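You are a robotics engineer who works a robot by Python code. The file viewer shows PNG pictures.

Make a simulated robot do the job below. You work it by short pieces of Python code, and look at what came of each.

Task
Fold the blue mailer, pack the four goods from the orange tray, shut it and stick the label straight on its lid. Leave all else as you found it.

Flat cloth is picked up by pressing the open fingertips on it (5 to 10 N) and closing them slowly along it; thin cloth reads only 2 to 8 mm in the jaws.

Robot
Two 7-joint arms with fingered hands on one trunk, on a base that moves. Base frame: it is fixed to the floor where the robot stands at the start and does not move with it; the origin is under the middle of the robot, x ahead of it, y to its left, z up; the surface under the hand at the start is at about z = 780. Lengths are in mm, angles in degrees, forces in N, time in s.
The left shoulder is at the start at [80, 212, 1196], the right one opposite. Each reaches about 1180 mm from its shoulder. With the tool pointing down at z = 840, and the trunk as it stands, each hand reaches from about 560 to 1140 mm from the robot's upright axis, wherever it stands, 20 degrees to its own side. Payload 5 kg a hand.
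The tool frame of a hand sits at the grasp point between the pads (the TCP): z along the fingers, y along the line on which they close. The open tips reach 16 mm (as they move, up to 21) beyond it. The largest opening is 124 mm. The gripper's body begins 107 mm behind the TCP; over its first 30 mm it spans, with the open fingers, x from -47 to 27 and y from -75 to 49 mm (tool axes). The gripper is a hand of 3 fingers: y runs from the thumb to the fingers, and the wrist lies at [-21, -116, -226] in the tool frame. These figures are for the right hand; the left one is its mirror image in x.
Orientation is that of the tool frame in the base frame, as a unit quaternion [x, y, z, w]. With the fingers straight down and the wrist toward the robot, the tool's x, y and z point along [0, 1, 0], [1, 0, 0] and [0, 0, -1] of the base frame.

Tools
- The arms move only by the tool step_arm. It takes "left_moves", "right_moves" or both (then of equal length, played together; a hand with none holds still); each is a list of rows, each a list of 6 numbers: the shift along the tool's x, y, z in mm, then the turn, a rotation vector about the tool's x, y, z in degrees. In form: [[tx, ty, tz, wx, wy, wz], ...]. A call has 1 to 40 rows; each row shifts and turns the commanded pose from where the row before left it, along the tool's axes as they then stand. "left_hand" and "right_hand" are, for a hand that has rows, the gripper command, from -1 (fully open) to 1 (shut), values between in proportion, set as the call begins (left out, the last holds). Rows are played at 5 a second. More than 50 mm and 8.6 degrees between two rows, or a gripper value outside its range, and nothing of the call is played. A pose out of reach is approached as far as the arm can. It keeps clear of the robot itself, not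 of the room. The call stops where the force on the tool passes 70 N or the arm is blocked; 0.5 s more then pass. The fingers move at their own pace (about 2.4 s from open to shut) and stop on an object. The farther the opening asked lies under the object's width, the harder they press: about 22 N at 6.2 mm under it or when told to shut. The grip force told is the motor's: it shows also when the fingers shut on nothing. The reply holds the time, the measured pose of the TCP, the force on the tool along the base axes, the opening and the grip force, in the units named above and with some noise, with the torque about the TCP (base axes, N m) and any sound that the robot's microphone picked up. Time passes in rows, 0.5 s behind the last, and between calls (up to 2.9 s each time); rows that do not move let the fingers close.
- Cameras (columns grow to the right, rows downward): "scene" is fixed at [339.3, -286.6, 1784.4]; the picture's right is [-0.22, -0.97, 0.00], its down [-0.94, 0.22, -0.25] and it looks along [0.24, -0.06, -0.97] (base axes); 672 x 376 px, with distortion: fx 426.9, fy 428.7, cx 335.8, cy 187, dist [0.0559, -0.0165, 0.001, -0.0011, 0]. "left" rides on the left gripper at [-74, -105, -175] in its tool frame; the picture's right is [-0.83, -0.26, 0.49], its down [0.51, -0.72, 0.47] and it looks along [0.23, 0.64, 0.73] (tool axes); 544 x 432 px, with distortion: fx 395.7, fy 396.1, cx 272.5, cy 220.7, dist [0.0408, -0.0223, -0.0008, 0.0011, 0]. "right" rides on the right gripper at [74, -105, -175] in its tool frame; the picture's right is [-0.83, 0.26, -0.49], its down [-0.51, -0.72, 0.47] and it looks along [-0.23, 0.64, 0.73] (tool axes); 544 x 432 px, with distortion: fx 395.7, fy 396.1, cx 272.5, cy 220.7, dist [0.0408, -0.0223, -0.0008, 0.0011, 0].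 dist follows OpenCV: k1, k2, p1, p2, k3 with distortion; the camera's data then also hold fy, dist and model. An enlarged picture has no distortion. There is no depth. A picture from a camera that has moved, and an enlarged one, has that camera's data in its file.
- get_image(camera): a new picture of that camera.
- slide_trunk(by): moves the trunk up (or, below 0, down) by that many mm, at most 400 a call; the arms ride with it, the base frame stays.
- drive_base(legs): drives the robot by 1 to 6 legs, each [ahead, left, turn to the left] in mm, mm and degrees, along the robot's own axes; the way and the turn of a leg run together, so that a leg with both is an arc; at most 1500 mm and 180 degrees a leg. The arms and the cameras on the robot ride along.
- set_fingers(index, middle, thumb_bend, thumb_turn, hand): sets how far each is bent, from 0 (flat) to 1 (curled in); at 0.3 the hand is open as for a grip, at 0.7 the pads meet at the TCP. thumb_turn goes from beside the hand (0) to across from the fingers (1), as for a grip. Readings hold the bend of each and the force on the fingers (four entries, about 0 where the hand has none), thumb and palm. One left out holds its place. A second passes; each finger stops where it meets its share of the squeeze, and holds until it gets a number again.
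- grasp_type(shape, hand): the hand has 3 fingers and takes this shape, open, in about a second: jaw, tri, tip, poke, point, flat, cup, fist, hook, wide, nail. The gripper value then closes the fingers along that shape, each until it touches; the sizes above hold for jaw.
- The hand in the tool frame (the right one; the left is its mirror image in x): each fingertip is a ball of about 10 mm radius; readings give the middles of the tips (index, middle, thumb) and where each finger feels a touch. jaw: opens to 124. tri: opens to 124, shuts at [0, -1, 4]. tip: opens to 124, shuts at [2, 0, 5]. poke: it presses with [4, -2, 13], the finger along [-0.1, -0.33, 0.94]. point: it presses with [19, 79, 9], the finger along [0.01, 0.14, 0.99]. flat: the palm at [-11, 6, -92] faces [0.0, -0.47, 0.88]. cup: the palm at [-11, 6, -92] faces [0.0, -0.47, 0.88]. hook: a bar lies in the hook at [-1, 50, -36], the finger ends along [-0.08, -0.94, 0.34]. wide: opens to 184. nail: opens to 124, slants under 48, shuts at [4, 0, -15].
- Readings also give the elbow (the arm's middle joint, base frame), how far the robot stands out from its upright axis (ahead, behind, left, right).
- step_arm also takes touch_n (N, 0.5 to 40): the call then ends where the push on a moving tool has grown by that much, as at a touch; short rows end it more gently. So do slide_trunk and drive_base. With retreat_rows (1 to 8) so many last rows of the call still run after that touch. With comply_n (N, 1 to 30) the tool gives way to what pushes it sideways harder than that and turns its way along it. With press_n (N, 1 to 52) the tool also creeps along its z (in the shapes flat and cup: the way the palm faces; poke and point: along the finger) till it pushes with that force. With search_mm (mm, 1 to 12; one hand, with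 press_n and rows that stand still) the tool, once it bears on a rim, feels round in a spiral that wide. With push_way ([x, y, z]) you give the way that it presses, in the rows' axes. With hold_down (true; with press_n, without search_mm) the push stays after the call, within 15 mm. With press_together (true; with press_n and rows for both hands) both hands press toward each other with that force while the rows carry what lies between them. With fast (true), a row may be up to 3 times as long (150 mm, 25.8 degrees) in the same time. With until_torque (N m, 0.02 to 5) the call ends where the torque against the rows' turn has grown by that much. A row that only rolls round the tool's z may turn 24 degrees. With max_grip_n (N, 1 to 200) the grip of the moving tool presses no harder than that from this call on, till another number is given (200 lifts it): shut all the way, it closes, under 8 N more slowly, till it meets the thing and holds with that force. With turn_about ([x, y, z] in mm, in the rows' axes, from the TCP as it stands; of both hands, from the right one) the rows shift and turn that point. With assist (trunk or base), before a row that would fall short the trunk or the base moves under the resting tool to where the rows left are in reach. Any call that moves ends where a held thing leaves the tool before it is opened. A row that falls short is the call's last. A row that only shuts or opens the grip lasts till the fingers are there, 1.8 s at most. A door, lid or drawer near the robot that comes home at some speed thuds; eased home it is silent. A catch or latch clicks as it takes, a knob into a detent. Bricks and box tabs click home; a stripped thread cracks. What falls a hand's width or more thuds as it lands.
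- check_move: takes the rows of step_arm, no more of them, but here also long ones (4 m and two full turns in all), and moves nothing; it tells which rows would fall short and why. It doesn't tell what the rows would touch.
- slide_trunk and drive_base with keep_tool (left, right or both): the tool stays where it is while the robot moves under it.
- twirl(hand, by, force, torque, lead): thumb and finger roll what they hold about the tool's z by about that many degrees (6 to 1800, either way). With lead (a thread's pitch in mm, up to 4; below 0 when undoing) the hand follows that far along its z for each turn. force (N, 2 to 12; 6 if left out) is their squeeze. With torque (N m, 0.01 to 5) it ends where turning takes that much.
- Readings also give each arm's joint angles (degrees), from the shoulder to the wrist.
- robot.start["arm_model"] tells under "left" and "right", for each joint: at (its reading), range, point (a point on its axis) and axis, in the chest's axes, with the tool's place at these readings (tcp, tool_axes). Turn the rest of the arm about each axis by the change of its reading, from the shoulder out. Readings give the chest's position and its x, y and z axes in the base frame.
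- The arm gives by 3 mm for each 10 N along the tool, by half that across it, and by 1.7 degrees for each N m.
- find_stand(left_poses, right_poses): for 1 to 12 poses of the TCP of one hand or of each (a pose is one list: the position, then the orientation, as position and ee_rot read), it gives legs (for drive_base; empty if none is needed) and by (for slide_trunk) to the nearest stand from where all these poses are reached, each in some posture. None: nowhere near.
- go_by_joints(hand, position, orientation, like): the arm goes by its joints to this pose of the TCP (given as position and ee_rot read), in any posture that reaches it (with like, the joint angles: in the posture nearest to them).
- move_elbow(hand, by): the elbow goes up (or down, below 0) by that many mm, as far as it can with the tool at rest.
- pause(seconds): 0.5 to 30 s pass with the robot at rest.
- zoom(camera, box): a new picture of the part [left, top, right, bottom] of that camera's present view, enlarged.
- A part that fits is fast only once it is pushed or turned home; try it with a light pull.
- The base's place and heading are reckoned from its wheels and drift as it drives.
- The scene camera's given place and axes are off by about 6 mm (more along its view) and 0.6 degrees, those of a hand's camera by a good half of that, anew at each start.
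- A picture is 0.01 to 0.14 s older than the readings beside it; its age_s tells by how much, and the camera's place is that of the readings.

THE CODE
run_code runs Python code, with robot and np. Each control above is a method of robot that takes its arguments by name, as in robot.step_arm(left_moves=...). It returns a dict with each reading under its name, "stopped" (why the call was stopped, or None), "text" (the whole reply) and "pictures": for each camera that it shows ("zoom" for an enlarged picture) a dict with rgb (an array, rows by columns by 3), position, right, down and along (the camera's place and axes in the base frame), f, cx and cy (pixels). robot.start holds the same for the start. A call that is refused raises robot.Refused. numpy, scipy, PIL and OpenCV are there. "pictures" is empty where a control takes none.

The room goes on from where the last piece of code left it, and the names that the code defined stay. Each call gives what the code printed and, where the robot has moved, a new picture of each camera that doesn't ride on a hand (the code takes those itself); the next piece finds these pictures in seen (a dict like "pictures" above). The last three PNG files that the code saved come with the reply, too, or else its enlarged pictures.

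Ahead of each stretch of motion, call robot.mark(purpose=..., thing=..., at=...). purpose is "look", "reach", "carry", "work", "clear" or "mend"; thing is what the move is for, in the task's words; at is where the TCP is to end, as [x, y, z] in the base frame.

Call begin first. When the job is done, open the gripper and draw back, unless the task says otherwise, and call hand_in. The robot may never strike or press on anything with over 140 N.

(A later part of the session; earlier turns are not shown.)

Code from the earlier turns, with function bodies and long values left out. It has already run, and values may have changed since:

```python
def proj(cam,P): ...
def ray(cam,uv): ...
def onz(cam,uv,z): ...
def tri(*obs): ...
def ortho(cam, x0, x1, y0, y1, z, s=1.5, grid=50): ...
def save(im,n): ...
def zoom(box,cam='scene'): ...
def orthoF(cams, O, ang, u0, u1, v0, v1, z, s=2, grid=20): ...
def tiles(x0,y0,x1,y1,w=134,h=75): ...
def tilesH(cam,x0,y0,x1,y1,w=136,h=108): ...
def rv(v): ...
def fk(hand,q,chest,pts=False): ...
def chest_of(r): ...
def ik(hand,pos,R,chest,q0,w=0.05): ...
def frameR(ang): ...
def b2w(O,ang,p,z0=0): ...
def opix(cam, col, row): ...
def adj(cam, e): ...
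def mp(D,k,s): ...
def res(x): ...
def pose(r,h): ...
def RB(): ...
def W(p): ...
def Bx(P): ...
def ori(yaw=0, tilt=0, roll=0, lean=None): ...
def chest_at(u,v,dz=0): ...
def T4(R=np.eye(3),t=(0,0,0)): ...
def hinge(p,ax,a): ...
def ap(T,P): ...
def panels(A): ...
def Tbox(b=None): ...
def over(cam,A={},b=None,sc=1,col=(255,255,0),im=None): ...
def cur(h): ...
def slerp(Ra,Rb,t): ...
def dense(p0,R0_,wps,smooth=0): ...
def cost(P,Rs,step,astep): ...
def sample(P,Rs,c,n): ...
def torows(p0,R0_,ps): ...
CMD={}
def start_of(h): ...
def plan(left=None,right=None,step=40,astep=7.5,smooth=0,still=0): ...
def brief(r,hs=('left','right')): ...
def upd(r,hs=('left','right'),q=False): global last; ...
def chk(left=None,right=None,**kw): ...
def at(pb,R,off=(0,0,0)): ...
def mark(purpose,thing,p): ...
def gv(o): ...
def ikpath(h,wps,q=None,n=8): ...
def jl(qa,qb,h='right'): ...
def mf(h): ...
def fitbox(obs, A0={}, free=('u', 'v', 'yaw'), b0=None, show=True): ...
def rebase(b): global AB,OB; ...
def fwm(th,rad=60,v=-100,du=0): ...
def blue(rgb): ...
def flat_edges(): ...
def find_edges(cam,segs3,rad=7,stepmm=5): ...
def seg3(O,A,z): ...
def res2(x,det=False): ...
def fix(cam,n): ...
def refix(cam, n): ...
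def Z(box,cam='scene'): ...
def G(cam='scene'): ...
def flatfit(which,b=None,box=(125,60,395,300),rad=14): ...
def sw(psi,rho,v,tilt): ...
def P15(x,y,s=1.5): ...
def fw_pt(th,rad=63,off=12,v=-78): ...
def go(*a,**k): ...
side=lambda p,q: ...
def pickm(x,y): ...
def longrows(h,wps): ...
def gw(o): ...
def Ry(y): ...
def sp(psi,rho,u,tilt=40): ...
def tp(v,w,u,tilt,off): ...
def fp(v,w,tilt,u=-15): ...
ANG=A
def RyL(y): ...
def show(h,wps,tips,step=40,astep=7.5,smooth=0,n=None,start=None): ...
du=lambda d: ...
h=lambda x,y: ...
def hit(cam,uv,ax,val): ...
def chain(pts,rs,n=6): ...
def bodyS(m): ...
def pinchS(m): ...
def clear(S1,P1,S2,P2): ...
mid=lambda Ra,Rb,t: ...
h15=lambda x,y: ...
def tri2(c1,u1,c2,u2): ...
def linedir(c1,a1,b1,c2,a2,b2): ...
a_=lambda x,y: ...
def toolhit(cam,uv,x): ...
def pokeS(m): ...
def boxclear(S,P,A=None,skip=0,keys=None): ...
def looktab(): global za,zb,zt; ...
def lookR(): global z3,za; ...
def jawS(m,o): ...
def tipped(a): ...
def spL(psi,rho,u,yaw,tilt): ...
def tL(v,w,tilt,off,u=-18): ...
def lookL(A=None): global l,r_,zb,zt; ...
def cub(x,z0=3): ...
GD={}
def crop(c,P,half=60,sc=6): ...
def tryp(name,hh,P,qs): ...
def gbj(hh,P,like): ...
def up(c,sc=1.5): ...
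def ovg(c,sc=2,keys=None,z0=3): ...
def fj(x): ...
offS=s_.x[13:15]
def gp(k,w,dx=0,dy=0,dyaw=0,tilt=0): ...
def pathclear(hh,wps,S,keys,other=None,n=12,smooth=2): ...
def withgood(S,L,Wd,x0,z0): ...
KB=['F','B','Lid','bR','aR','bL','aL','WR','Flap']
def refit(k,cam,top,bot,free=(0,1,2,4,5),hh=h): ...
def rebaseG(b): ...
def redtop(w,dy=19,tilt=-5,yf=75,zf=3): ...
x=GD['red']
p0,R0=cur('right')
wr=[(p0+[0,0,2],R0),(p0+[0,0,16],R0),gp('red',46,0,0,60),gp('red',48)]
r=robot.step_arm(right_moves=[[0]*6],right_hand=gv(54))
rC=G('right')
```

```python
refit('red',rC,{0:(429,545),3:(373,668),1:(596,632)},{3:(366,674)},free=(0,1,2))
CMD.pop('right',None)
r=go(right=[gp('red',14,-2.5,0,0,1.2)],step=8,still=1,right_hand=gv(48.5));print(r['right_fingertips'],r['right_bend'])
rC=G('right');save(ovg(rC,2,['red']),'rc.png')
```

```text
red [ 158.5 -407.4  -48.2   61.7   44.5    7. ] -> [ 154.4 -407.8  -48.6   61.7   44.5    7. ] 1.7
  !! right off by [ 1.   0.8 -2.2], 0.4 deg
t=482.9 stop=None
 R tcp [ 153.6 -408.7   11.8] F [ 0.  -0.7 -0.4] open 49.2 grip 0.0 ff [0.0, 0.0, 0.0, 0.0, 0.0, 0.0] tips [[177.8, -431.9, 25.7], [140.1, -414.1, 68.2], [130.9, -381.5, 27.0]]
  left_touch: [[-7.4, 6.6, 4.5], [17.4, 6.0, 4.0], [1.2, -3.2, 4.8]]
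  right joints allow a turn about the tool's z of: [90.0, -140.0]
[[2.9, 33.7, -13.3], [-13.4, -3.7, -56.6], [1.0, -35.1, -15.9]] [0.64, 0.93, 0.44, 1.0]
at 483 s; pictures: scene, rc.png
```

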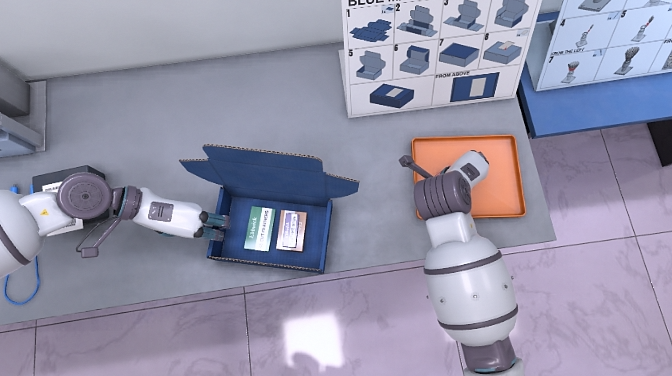

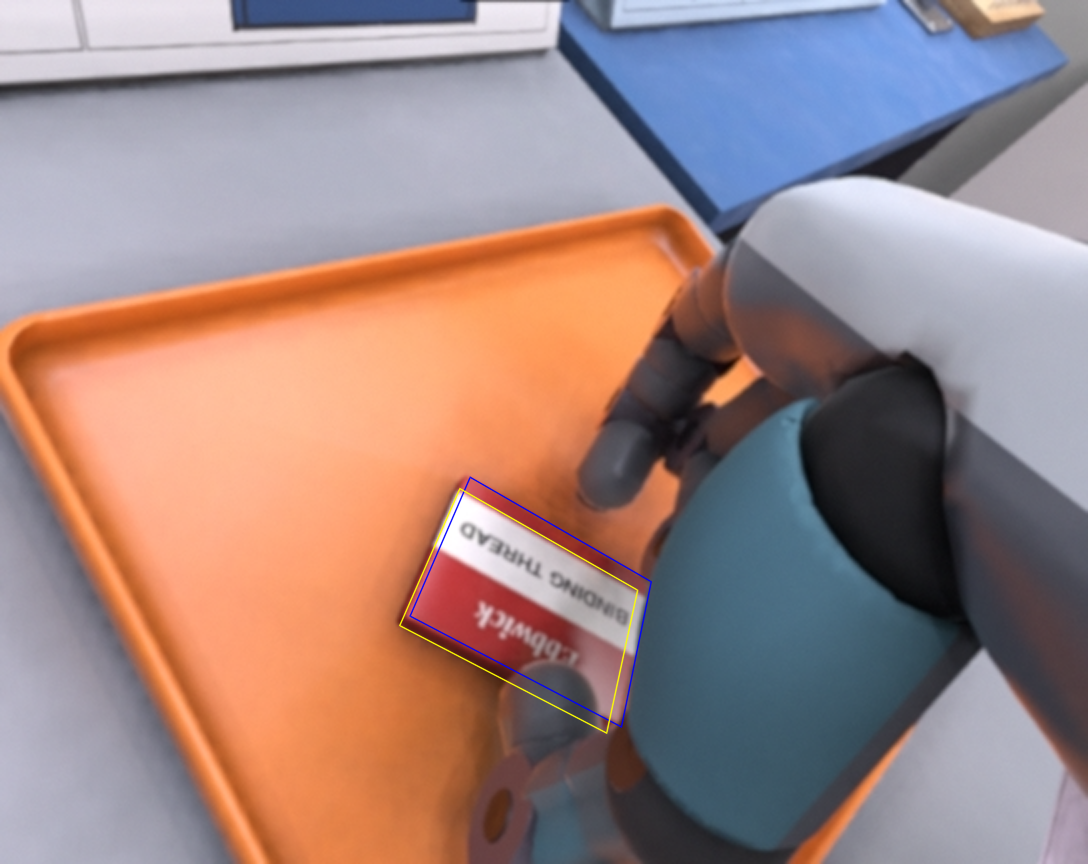

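```python
CMD.pop('right',None)
r=go(right=[gp('red',6,-2,0.5,0,1.8),gp('red',-4,-2,0.5,0,1.8)],step=3,touch_n=2.5);print(r['right_fingertips'])
if Bx(cur('right')[0])[2]<3:
    CMD.pop('right',None)
    r=robot.step_arm(right_moves=[[0]*6]*4,right_hand=1.0,max_grip_n=5,press_n=3);upd(r,('right',));print(r['right_fingertips'])
rC=G('right');save(ovg(rC,2,['red']),'rc.png')
```

```text
t=484.9 stop=stopped in row 6 (right hand): the force on the tool changed by as much as was asked; the commanded pose now lies on the row's line, as far along as the tool got
 R tcp [ 153.2 -410.2   -0.1] F [0.5 0.6 0.6] open 48.9 grip 0.1 ff [0.1, 0.0, 0.0, 0.0, 0.4, 0.0] tips [[177.3, -433.2, 14.4], [139.5, -414.7, 56.4], [130.4, -382.7, 14.6]]
  left_touch: [[-7.6, 6.5, 4.4], [16.8, 6.5, 3.7], [1.3, -3.9, 4.6]]
  right_touch: [None, None, [1.7, -36.3, -5.1]]
  right joints allow a turn about the tool's z of: [90.0, -140.0]
  stopped in row 6 (right hand): the force on the tool changed by as much as was asked; the commanded pose now lies on the row's line, as far along as the tool got
[[2.9, 33.7, -13.3], [-13.4, -3.7, -56.6], [1.0, -35.1, -15.9]]
t=486.7 stop=None
 R tcp [ 152.3 -410.4   -1.6] F [-0.   1.   4.1] open 38.8 grip 5.4 ff [5.5, 0.1, 0.0, 0.0, 6.9, 0.0] tips [[173.9, -429.8, 14.2], [138.7, -414.3, 66.6], [134.1, -385.1, 14.6]]
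  left_mean force: [0.14, -0.02, -0.12]
  left_touch: [[-7.5, 7.4, 4.2], [16.4, 7.4, 4.7], [0.5, -3.9, 4.7]]
  right_mean force: [0.03, 0.12, 3.04]
  right_touch: [[4.0, 23.3, -11.3], None, [1.6, -24.5, -9.1]]
  right joints allow a turn about the tool's z of: [90.0, -140.0]
[[3.4, 29.3, -14.9], [-12.8, -3.9, -68.4], [3.0, -30.5, -17.3]]
at 487 s; pictures: scene, rc.png
```

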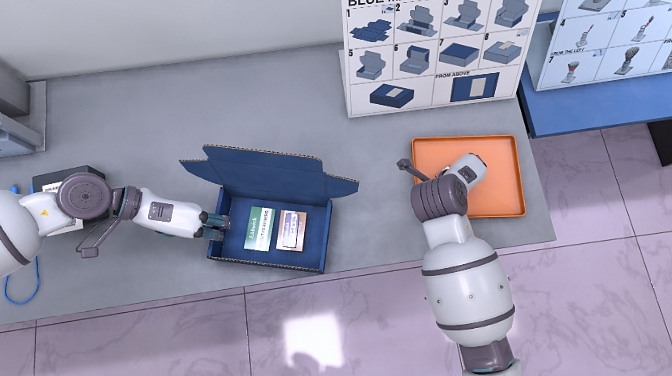

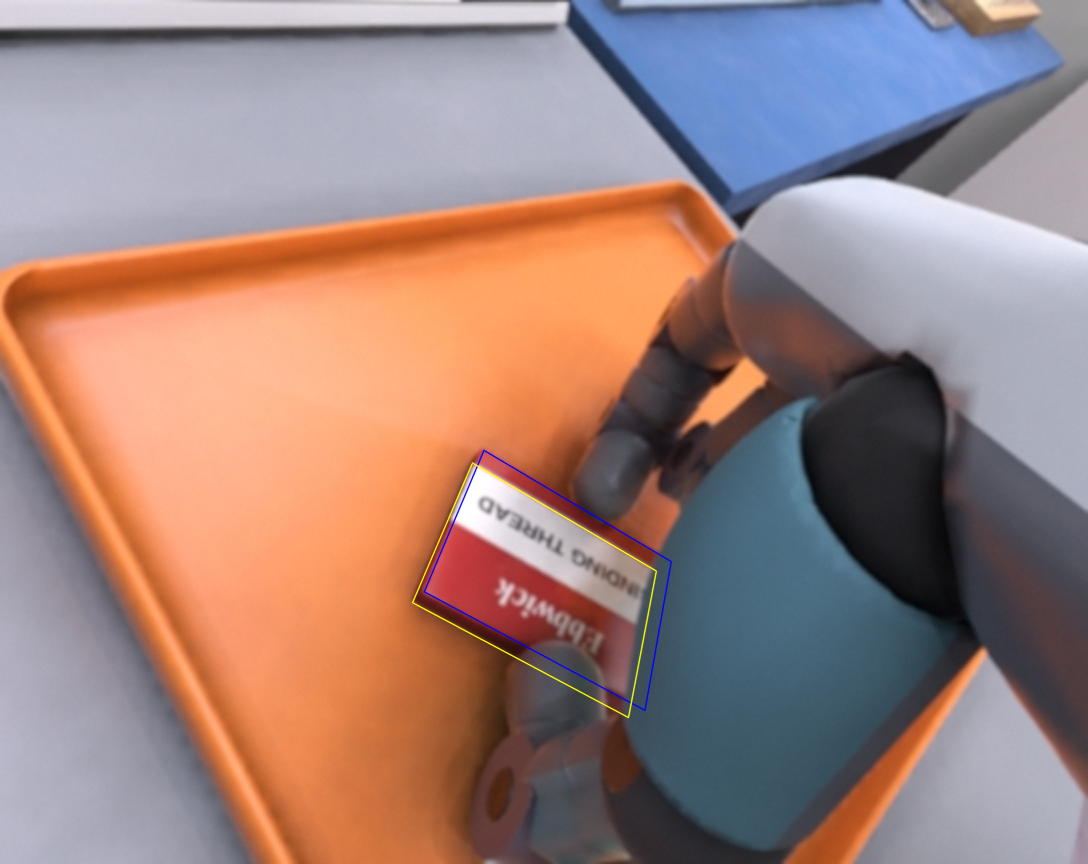

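```python
mark('carry','red carton into the blue mailer',W([0,35,8]))
p0,R0=cur('right')
r=go(right=[(p0+[0,0,24],R0)],step=8);print(r['right_fingertips'])
rC=G('right');save(ovg(rC,2,['red']),'rc.png')
zz=Z([195,150,345,285]);save(over(zz,ANG,sc=2),'zz.png')
```

```text
t=487.7 stop=None
 R tcp [ 152.5 -409.3   21.4] F [ 0.2 -0.4 -0.7] open 38.4 grip 4.4 ff [4.2, 0.0, 0.0, 0.1, 3.9, 0.0] tips [[174.1, -428.7, 37.2], [139.9, -413.2, 90.1], [133.9, -384.6, 36.5]]
  left_touch: [[-7.2, 7.8, 4.1], [17.4, 6.4, 4.0], [1.7, -3.6, 4.5]]
  right_touch: [[-0.8, 23.2, -6.9], None, [0.2, -21.7, -9.5]]
  right joints allow a turn about the tool's z of: [100.0, -140.0]
[[3.4, 29.3, -14.9], [-12.2, -3.0, -68.9], [2.4, -30.3, -16.2]]
at 488 s; pictures: scene, rc.png, zz.png
```

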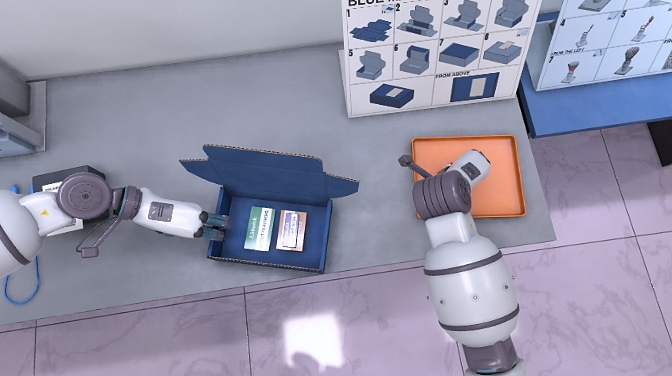

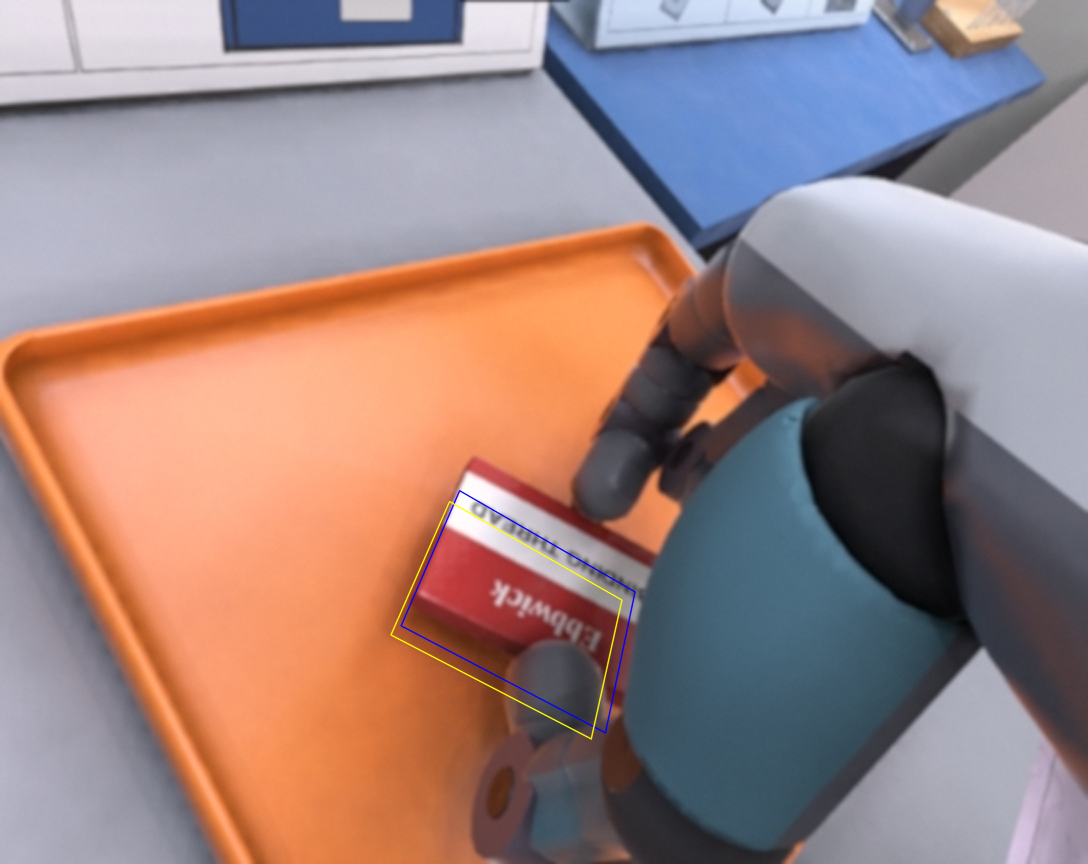

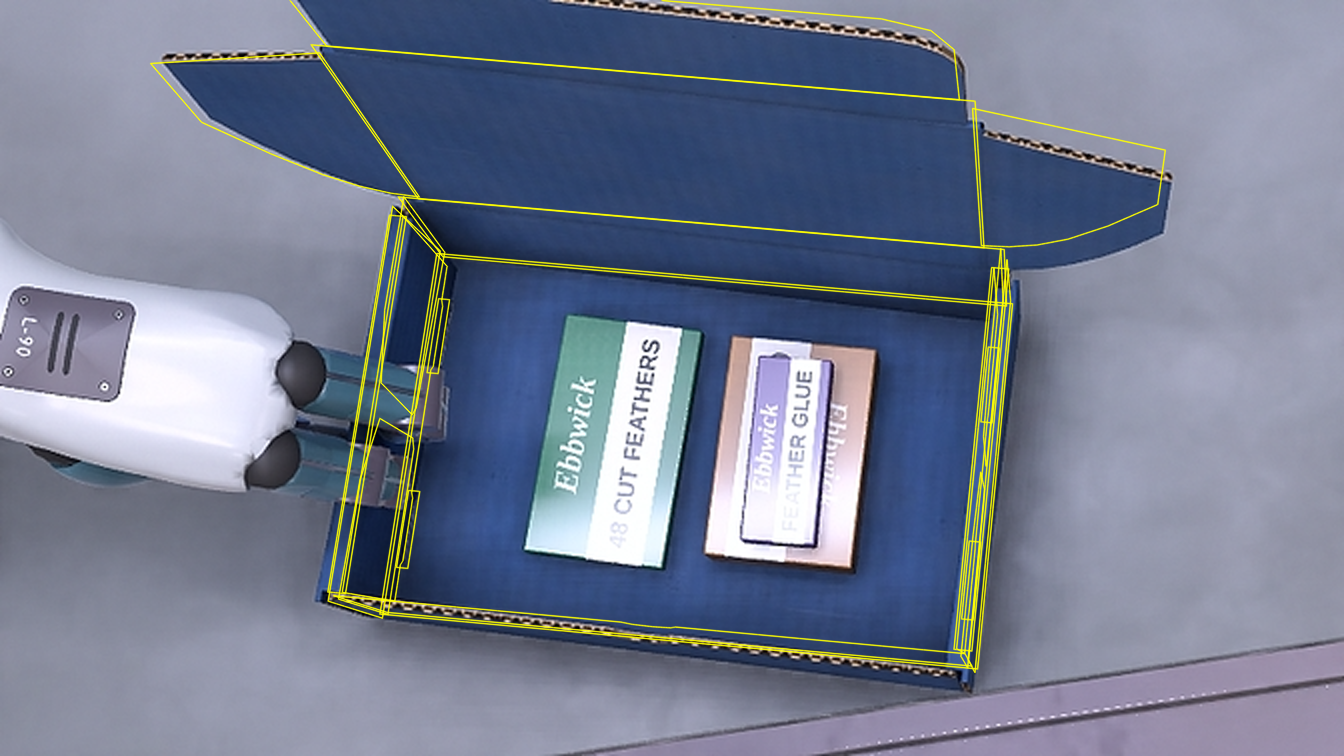

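```python
obs=[(zz,h(955,676),'F',(-151.8,-121,1.2)),(zz,h(335,598),'F',(-151.8,121,1.2)),(zz,h(1172,177),'WR',(272.9,-178.6,1.2)),(zz,h(163,58),'WL',(272.9,178.6,1.2)),
(zz,h(1020,281),'SR',(78,-199.5,0)),(zz,h(393,206),'SL',(78,199.5,0)),(zz,h(316,597),'SL',(-78,199.5,0)),(zz,h(984,123),'Lid',(302.6,-113,1.2)),(zz,h(322,45),'Lid',(302.6,113,1.2))]
b,A=fitbox(obs,ANG,free=('u','v','yaw','Lid','F'));b['u']-=offS[0];b['v']-=offS[1]
rebaseG(b);ANG.update(Lid=A['Lid'],F=A['F'])
for k,pts,wz in(('green',((567,316),(703,331),(664,568),(524,549)),10.5),('brown',((733,337),(878,350),(855,570),(705,553)),27),('purple',((759,357),(833,362),(818,545),(743,540)),39)):
    print(k,[(hit(zz,h(*p),2,wz)[:2]-offS).round(0).tolist() for p in pts])
p,R=cur('right')
def tool_hit(cam,uv,x):
    o=R.T@(cam['position']-p);d=R.T@ray(cam,np.array(uv,float));return (o+d*(x-o[0])/d[0]).round(0)
for n,uv,x in(('thumb IP cap',(502,795),12),('thumb IP outer',(474,835),10),('thumb IP outer2',(490,863),8),('thumb tip',(553,690),2),('index tip',(610,478),3),('index DIP',(612,405),12),('index PIP',(650,335),14),('index knuckle',(692,275),14)): print(n,tool_hit(rC,h(*uv),x))
print(Bx(cur('left')[0]))
```

```text
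{'u': -3.8, 'v': -0.8, 'yaw': -1.9, 'Lid': -0.4, 'F': 89.7} res mm [ 0.9  0.  -2.6 -0.4  0.5 -0.  -0.2 -0.  -0.8 -0.4  1.1 -0.2  0.9  0.8  0.  -0.   0.2  0.1]
box at [ 515.41 -168.57] -19.784004438681446
green [[54.0, 65.0], [55.0, 7.0], [-45.0, 7.0], [-44.0, 65.0]]
brown [[51.0, -9.0], [53.0, -69.0], [-37.0, -72.0], [-38.0, -11.0]]
purple [[42.0, -22.0], [44.0, -53.0], [-30.0, -57.0], [-32.0, -27.0]]
thumb IP cap [ 12. -61. -31.]
thumb IP outer [ 10. -66. -19.]
thumb IP outer2 [  8. -71. -26.]
thumb tip [  2. -32. -18.]
index tip [  3.  29. -18.]
index DIP [ 12.  45. -27.]
index PIP [ 14.  58. -43.]
index knuckle [ 14.  69. -58.]
[-21.12 123.4   68.95]
at 488 s; pictures: none, as the robot has not moved
```

```python
nailS=np.array(chain([(3,30,-15),(3,48,-27),(5,62,-48),(9,39,-98)],[11,12,14,13])+chain([(-13,-3,-66),(-14,25,-45),(-16,45,-65),(-16,39,-98)],[11,12,13,13])+chain([(2,-31,-16),(0,-61,-29),(0,-52,-70),(0,-50,-115)],[11,13,20,22])+bodyS(1))
Sg=withgood(nailS,62,45,0,-5)
LS=np.array(chain([(-8,13,3),(-8,30,-14),(-8,48,-44),(-9,30,-100)],[11,13,13,14])+chain([(16,13,3),(16,30,-14),(16,48,-44),(16,30,-100)],[11,13,13,14])+chain([(0,-10,2),(0,-28,-25),(0,-50,-62),(0,-40,-110)],[11,14,18,22])+bodyS(-1))
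CMD.pop('right',None);PL=cur('left');p0=Bx(cur('right')[0])
wr=[at([p0[0]-15,p0[1]+20,80],ori(-38,1.8)),at([5,-262,108],ori(2,1.8)),at([-8,-120,110],ori(28,1.8)),at([-2,0,104],ori(38,1.8)),at([0,20,62],ori(38,1.8)),at([1,37,20],ori(38,1.8))]
pathclear('right',wr,Sg,KB,(LS,PL),22);chk(right=wr,smooth=2)
print(clear(Sg,at([1,38,7],ori(38,1.8)),LS,PL))
```

```text
[ 164. -393.   48.] 357.9 {'WR': (73, 77), 'Lid': (131, 77), 'Flap': (137, 77)}
[ 157. -384.   74.] 354.3 {'WR': (72, 77), 'Lid': (123, 77), 'Flap': (127, 77)}
[ 140. -369.   83.] 339.5 {'WR': (66, 77), 'Lid': (113, 77), 'Flap': (116, 77)}
[ 119. -353.   87.] 324.3 {'WR': (69, 77), 'Lid': (110, 77), 'Flap': (111, 77)}
[  99. -337.   90.] 312.6 {'WR': (82, 77), 'Lid': (115, 77), 'Flap': (115, 77)}
[  79. -321.   94.] 304.6 {'WR': (103, 77), 'Lid': (127, 77), 'Flap': (127, 77)}
[  59. -305.   98.] 298.9 {'WR': (105, 83), 'Flap': (143, 77), 'Lid': (145, 77)}
[  38. -289.  102.] 295.8 {'WR': (89, 83), 'aR': (132, 82), 'bR': (138, 82)}
[  18. -272.  106.] 296.0 {'WR': (76, 11), 'aR': (119, 82), 'bR': (125, 82)}
[   4. -252.  108.] 293.0 {'WR': (54, 11), 'aR': (100, 83), 'bR': (106, 83)}
[   1. -223.  109.] 268.4 {'WR': (28, 11), 'aR': (73, 83), 'bR': (78, 83)}
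[  -1. -195.  109.] 238.0 {'WR': (19, 11), 'aR': (49, 83), 'bR': (54, 83)}
[  -4. -166.  109.] 208.0 {'WR': (24, 11), 'Lid': (33, 11), 'aR': (36, 83)}
[  -6. -138.  110.] 178.4 {'Lid': (29, 11), 'WR': (29, 11), 'aR': (34, 82)}
[  -7. -109.  109.] 149.4 {'Lid': (32, 11), 'aR': (34, 80), 'bR': (34, 80)}
[ -6. -80. 108.] 120.8 {'Lid': (32, 11), 'aR': (32, 78), 'bR': (32, 78)}
[ -5. -52. 107.] 92.5 {'Lid': (32, 11), 'aR': (40, 78), 'bR': (40, 78)}
[ -3. -23. 105.] 64.4 {'Lid': (32, 11), 'Flap': (46, 54), 'F': (47, 41)}
[-2.  2. 99.] 40.6 {'Lid': (32, 11), 'F': (42, 41), 'Flap': (46, 54)}
[-1. 15. 73.] 33.2 {'F': (22, 41), 'Lid': (28, 11), 'B': (41, 5)}
[ 0. 26. 47.] 22.6 {'F': (14, 41), 'Lid': (25, 11), 'B': (28, 11)}
[ 1. 37. 20.] 12.6 {'F': (14, 44), 'B': (22, 11), 'Lid': (23, 11)}
every row is in reach
right fingertips at the last pose, as now bent (base frame): [[555.0, -122.0, 817.0], [528.0, -149.0, 870.0], [499.0, -142.0, 817.0]]
(np.float64(11.8), array([ -10.,   20., -112.]), array([ 16.,  48., -44.]))
at 488 s; pictures: scene
```

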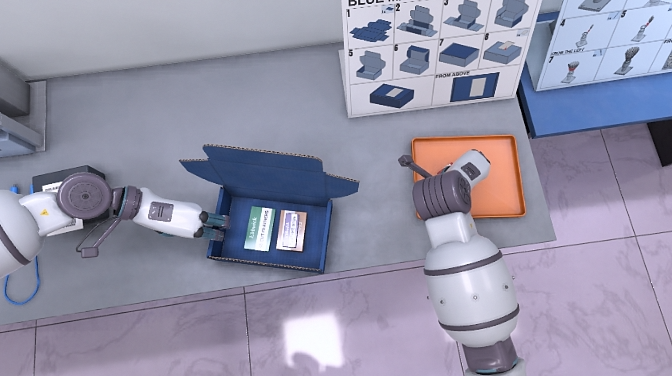

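```python
wr=[at([p0[0]-15,p0[1]+20,80],ori(-38,1.8)),at([5,-262,108],ori(0,1.8)),at([-8,-120,110],ori(24,1.8)),at([0,0,104],ori(31,1.8)),at([3,22,62],ori(31,1.8)),at([3,37,21],ori(31,1.8))]
r=go(right=wr,smooth=2,step=25,astep=6);print(r['right_fingertips'])
rC=G('right');save(over(rC,ANG,sc=2),'rc.png')
```

```text
!! right off by [ 2.  -0.7  0.1], 0.3 deg
t=493.2 stop=None
 R tcp [ 5.  36.3 21.1] F [ 0.2  0.4 -0.5] open 38.4 grip 5.0 ff [3.9, 0.0, 0.1, 0.0, 3.6, 0.0] tips [[26.6, 55.2, 36.5], [6.5, 23.2, 89.9], [-22.7, 22.5, 36.3]]
  left_touch: [[-8.3, 7.5, 3.5], [17.0, 6.7, 4.0], [1.3, -3.8, 4.6]]
  right_touch: [[-2.1, 23.0, -6.3], None, [0.0, -21.8, -8.2]]
  right joints allow a turn about the tool's z of: [70.0, -200.0]
[[5.0, 28.8, -14.4], [-12.2, -3.0, -68.9], [2.4, -30.3, -16.2]]
at 493 s; pictures: scene, rc.png
```

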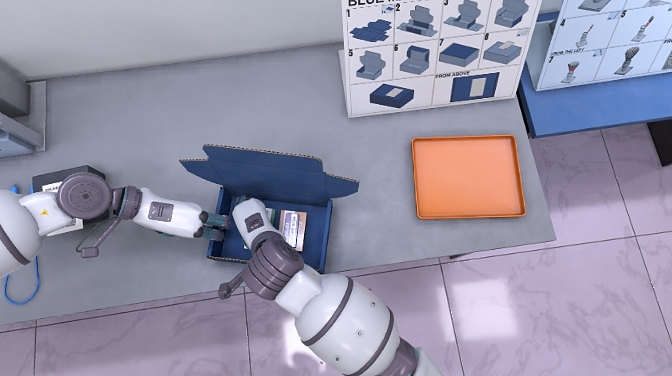

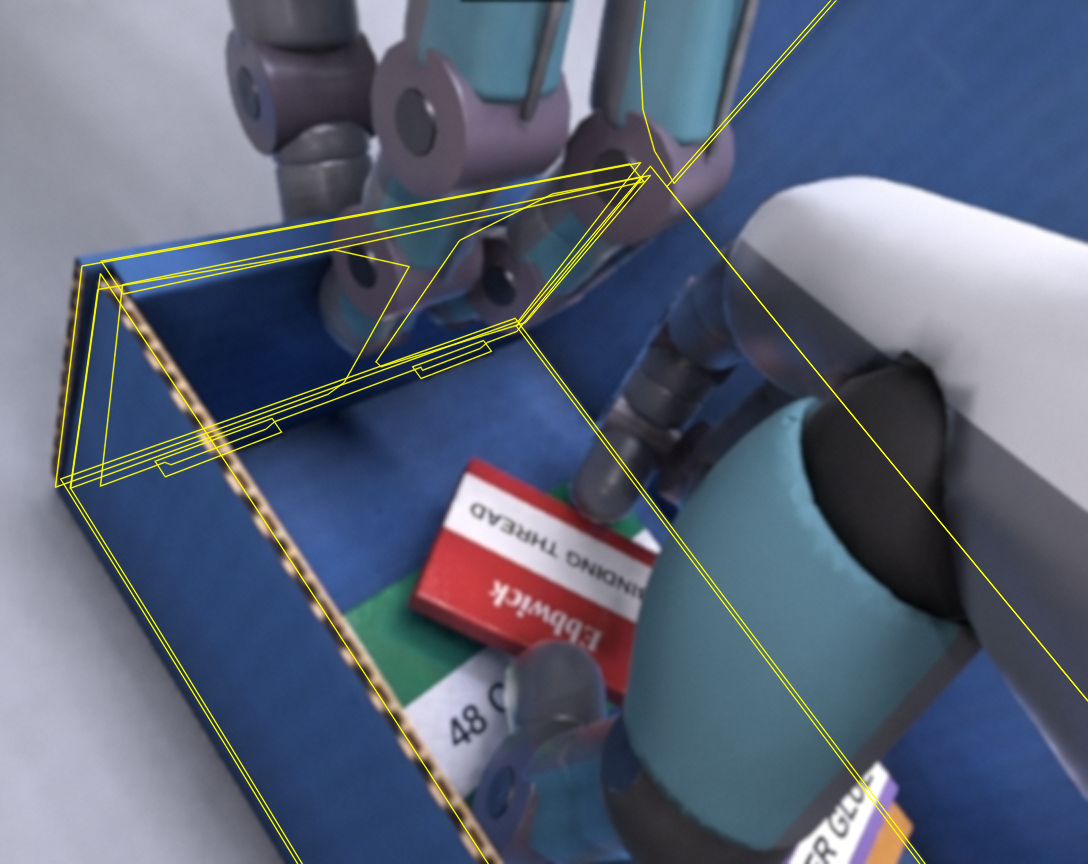

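```python
CMD.pop('right',None)
r=go(right=[at([3,37,13],ori(31,1.8)),at([3,37,3],ori(31,1.8))],step=3,touch_n=1.5)
CMD.pop('right',None)
mark('clear','red carton',W([0,0,120]))
r=robot.step_arm(right_moves=[[0]*6],right_hand=gv(49));upd(r,('right',));print(r['right_fingertips'])
rC=G('right');save(over(rC,ANG,sc=2),'rc.png')
```

```text
t=495.0 stop=stopped in row 6 (right hand): the force on the tool changed by as much as was asked; the commanded pose now lies on the row's line, as far along as the tool got
 R tcp [ 2.1 36.3  8.9] F [-0.   0.4  0.8] open 38.4 grip 5.1 ff [4.3, 0.0, 0.0, 0.0, 3.7, 0.1] tips [[24.9, 54.3, 24.2], [4.2, 23.0, 77.6], [-25.4, 22.4, 24.1]]
  left_touch: [[-7.7, 6.8, 4.2], [16.6, 7.0, 4.5], [1.2, -4.4, 5.0]]
  right_touch: [[-0.6, 23.7, -6.7], None, [0.8, -22.0, -9.2]]
  right joints allow a turn about the tool's z of: [70.0, -200.0]
  stopped in row 6 (right hand): the force on the tool changed by as much as was asked; the commanded pose now lies on the row's line, as far along as the tool got
t=496.6 stop=None
 R tcp [ 2.2 36.3  8.6] F [-0.4  0.6  0.3] open 49.1 grip 0.0 ff [0.0, 0.0, 0.1, 0.0, 0.0, 0.0] tips [[29.5, 56.3, 23.3], [3.3, 21.3, 65.5], [-29.8, 20.6, 23.3]]
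  left_mean force: [-0.04, -0.04, -0.13]
  left_touch: [[-8.2, 6.8, 3.5], [16.8, 7.5, 4.0], [0.8, -4.5, 4.9]]
  right_mean force: [0.14, -0.17, 0.3]
  right joints allow a turn about the tool's z of: [70.0, -200.0]
[[3.1, 34.1, -13.7], [-13.2, -5.2, -57.1], [3.2, -35.1, -15.7]]
at 497 s; pictures: scene, rc.png
```

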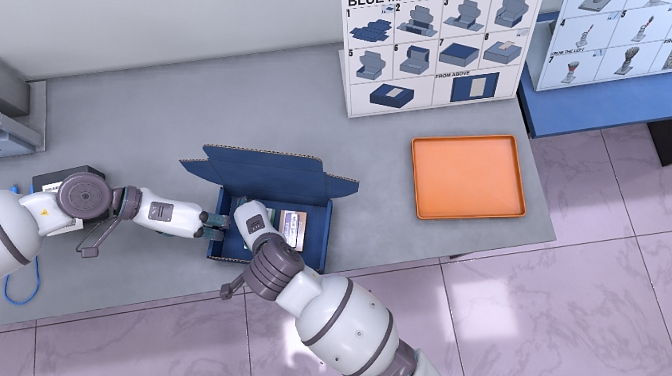

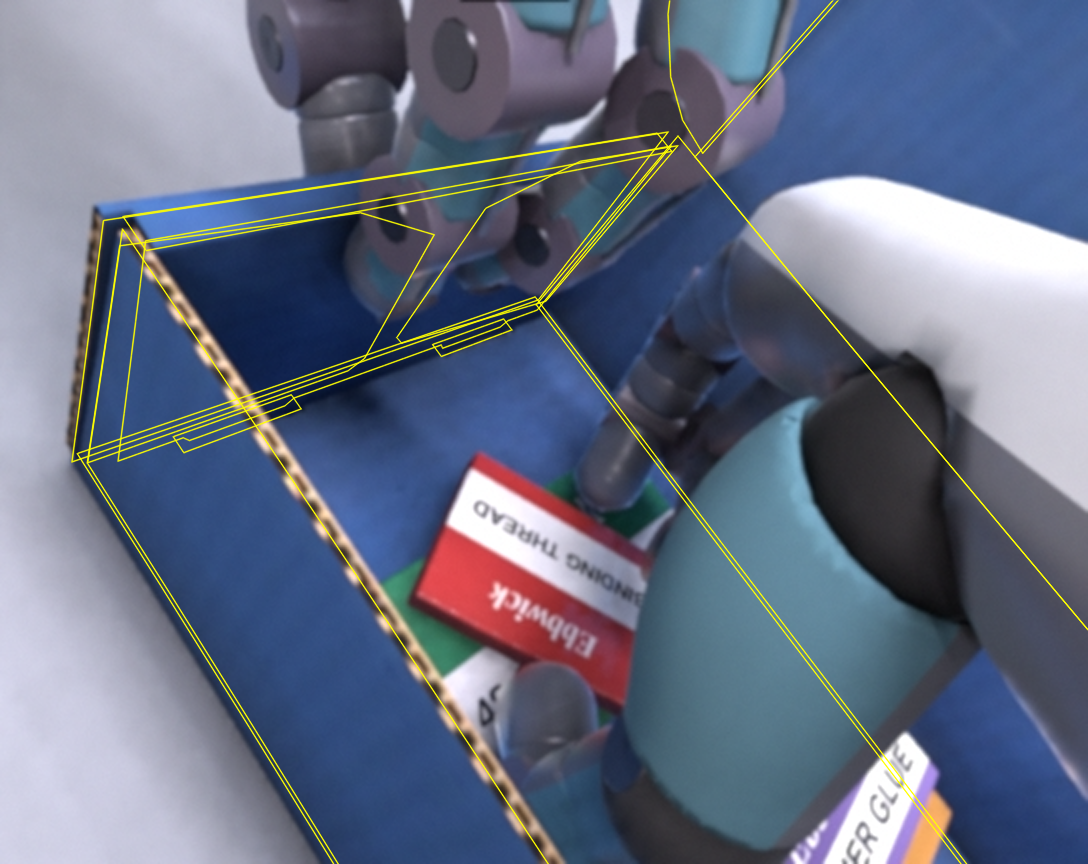

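```python
def dirv(a): a=np.radians(a);return np.array([-np.cos(a),0,np.sin(a)])
def hingeP(B=None):
    B=ANG['B'] if B is None else B
    return np.array([76.5,0,1.2])+75.7*dirv(180-B)
def phi_of(A=None): A=A or ANG;return 180-A['B']-A['Lid']
def flapP(ph,be,L,v): return hingeP()+150.4*dirv(ph)+L*dirv(ph-be)+[0,v,0]
print(hingeP(),phi_of(),ANG)
ph0=phi_of();be0=ANG['Flap']
def fl(t,v=20,L=52):
    be=be0+(110-be0)*t;ph=ph0+(104-ph0)*t;incl=90-ph+be
    return at(flapP(ph,be,L,v),ori(0,incl+20-40*t),(0,0,4.5))
P0=fl(0);pre=(P0[0]-P0[1][:,2]*48,P0[1])
wr1=[at([1,26,50],ori(31,2)),at([-4,8,110],ori(28,5)),at([-8,10,200],ori(14,12)),(W([25,20,315]),P0[1])]
pathclear('right',wr1,nailS,KB,(LS,PL),8)
chk(right=wr1+[(pre[0]+[0,0,8],pre[1]),P0]+[fl(t) for t in np.linspace(.1,1,10)],step=50,astep=8.5)
for t in(0,.5,1):
    A={**ANG,'Flap':be0+(110-be0)*t,'Lid':ANG['Lid']-(104-ph0)*t};print(Bx(fl(t)[0]).round(0),clear(pinchS(1),fl(t),LS,PL)[0],boxclear(pinchS(1),fl(t),A,keys=['Lid','F','B','bL']))
```

```text
[83.09  0.   76.61] 95.35627679884428 {'F': np.float64(89.70647894087219), 'B': np.float64(85.00835598167514), 'Lid': np.float64(-0.3646327805194099), 'Flap': 3, 'eBR': 90, 'eFR': 90, 'SR': 90, 'aR': 90, 'bR': 90, 'WR': 0, 'eFL': 90, 'eBL': 90, 'SL': 90, 'aL': 90, 'bL': 90}
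[ 1. 27. 47.] 27.8 {'F': (11, 41), 'Lid': (19, 11), 'B': (24, 11)}
[-2. 16. 85.] 41.3 {'F': (25, 41), 'Lid': (26, 11), 'B': (47, 5)}
[ -5.   8. 123.] 51.1 {'Lid': (33, 11), 'Flap': (53, 33), 'F': (56, 40)}
[ -6.   9. 162.] 69.4 {'Lid': (39, 11), 'Flap': (40, 11), 'F': (91, 39)}
[ -8.  10. 202.] 87.4 {'Flap': (43, 11), 'Lid': (51, 9), 'F': (126, 39)}
[  3.  13. 239.] 103.5 {'Flap': (35, 11), 'Lid': (62, 5), 'WR': (141, 23)}
[ 14.  17. 277.] 117.6 {'Flap': (39, 5), 'Lid': (82, 0), 'WR': (154, 0)}
[ 25.  20. 315.] 138.8 {'Flap': (55, 0), 'Lid': (110, 0), 'WR': (174, 0)}
every row is in reach
right fingertips at the last pose, as now bent (base frame): [[577.0, -165.0, 1036.0], [524.0, -163.0, 1009.0], [560.0, -159.0, 970.0]]
[ 98.  20. 283.] 136.8 {'Lid': (40, 36), 'B': (189, 36), 'bL': (211, 36), 'F': (247, 40)}
[ 67.  20. 264.] 98.2 {'Lid': (43, 18), 'B': (168, 36), 'F': (185, 47), 'bL': (190, 36)}
[ 63.  20. 218.] 62.3 {'Lid': (38, 0), 'F': (76, 77), 'bL': (79, 77), 'B': (116, 41)}
at 497 s; pictures: scene
```

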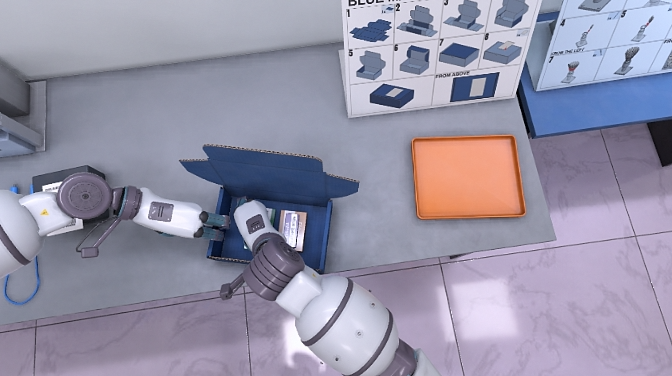

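```python
CMD.pop('right',None);CMD.pop('left',None);pl,Rl=cur('left')
mark('reach','blue mailer: lid flap',P0[0])
r=go(right=wr1,left=[(pl+[0,0,-6],Rl)],smooth=2,step=30)
r=robot.grasp_type(shape='jaw',hand='right');upd(r,('right',));print(r['right_fingertips'])
rC=G('right');save(over(rC,ANG,sc=2),'rc.png')
zz=Z([170,130,370,285]);save(over(zz,ANG,sc=2),'zz.png')
```

```text
!! left off by [-0.1  0.4  5.2], 0.2 deg
t=499.7 stop=None
 L tcp [-21.2 123.7  68.1] F [-1.1  0.7 10. ] open 3.5 grip 21.8 ff [15.6, 9.7, 0.0, 0.0, 25.9, 0.1] tips [[-28.9, 108.6, 66.9], [-4.3, 108.6, 67.4], [-20.3, 133.6, 62.4]]
 R tcp [ 23.9  19.8 315.4] F [ 0.2  0.1 -0.1] open 49.1 grip 0.1 ff [0.0, 0.1, 0.0, 0.1, 0.0, 0.0] tips [[52.2, 23.0, 338.8], [1.5, 6.7, 368.2], [-14.3, 23.0, 319.6]]
  left_touch: [[-8.3, 6.7, 4.0], [17.4, 7.1, 4.0], [0.4, -2.8, 4.7]]
  left joints allow a turn about the tool's z of: [360.0, -50.0]
  right joints allow a turn about the tool's z of: [20.0, -240.0]
t=500.6 stop=None
 R tcp [ 23.9  19.8 315.2] F [-0.  -0.2  0.2] open 115.1 grip 0.1 ff [0.0, 0.1, 0.0, 0.0, 0.1, 0.0] tips [[91.2, 27.5, 331.8], [88.5, 3.6, 330.8], [-42.2, 20.4, 291.2]]
  left_touch: [[-8.2, 6.8, 4.6], [16.7, 7.0, 4.0], [1.5, -2.5, 5.1]]
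[[7.7, 69.2, 4.7], [-16.2, 66.3, 4.9], [0.6, -70.2, 2.6]]
at 503 s; pictures: scene, rc.png, zz.png
```

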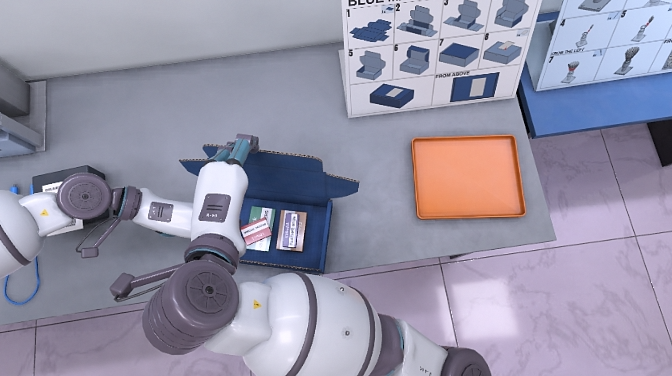

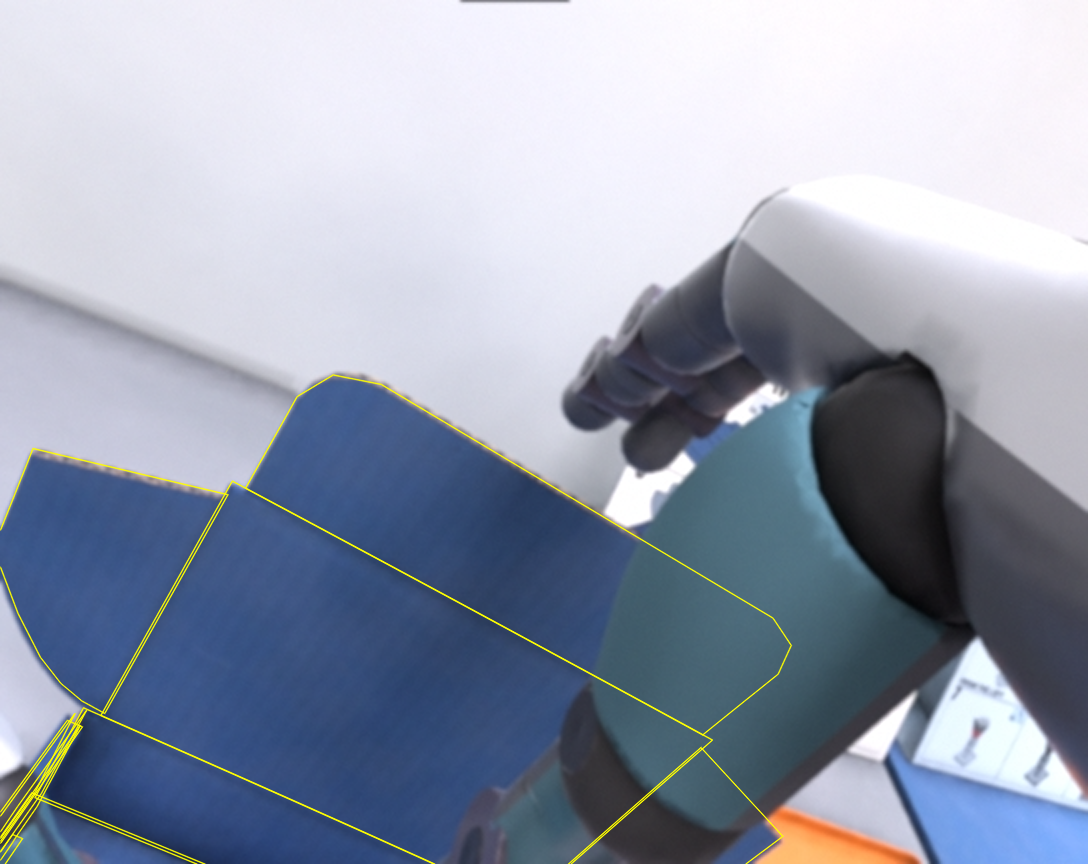

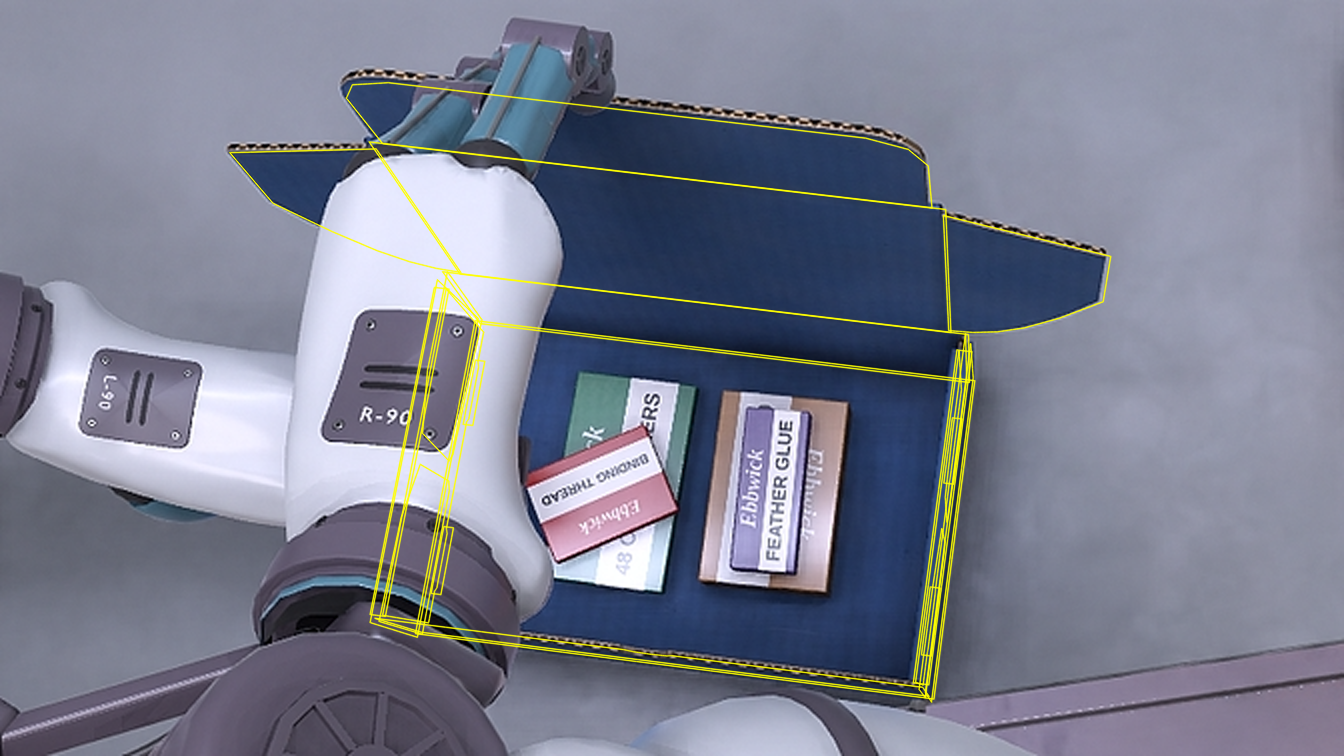

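```python
be0=1.0;ANG['Flap']=1.0
P0=fl(0);pre=(P0[0]-P0[1][:,2]*38,P0[1])
r=go(right=[pre,P0],smooth=2,step=14,right_hand=gv(34),q=True)
r=go(right=[P0],still=3,right_hand=1.0,max_grip_n=10)
rC=G('right');save(over(rC,ANG,sc=2),'rc.png')
zz=Z([170,130,370,285]);save(over(zz,ANG,sc=2),'zz.png');print(r['right_joint angles'])
```

```text
!! right off by [-1.4  0.9  1.1], 0.1 deg
t=508.7 stop=None
 R tcp [ 98.8  20.3 281.4] F [ 0.   0.  -0.6] open 11.0 grip 0.1 ff [0.1, 0.1, 0.0, 0.0, 0.1, 0.0] tips [[112.6, 28.1, 279.7], [110.6, 5.4, 279.6], [82.2, 21.1, 273.7]]
  left_mean force: [-0.74, 0.36, 9.23]
  left_touch: [[-8.5, 7.4, 4.4], [17.2, 6.7, 3.7], [1.1, -2.9, 5.0]]
  right_mean force: [0.21, 0.25, 0.28]
  right joints allow a turn about the tool's z of: [30.0, -230.0]
[93.3, 22.7, -49.9, 108.0, 23.3, -95.9, 52.0]
at 509 s; pictures: scene, rc.png, zz.png
```

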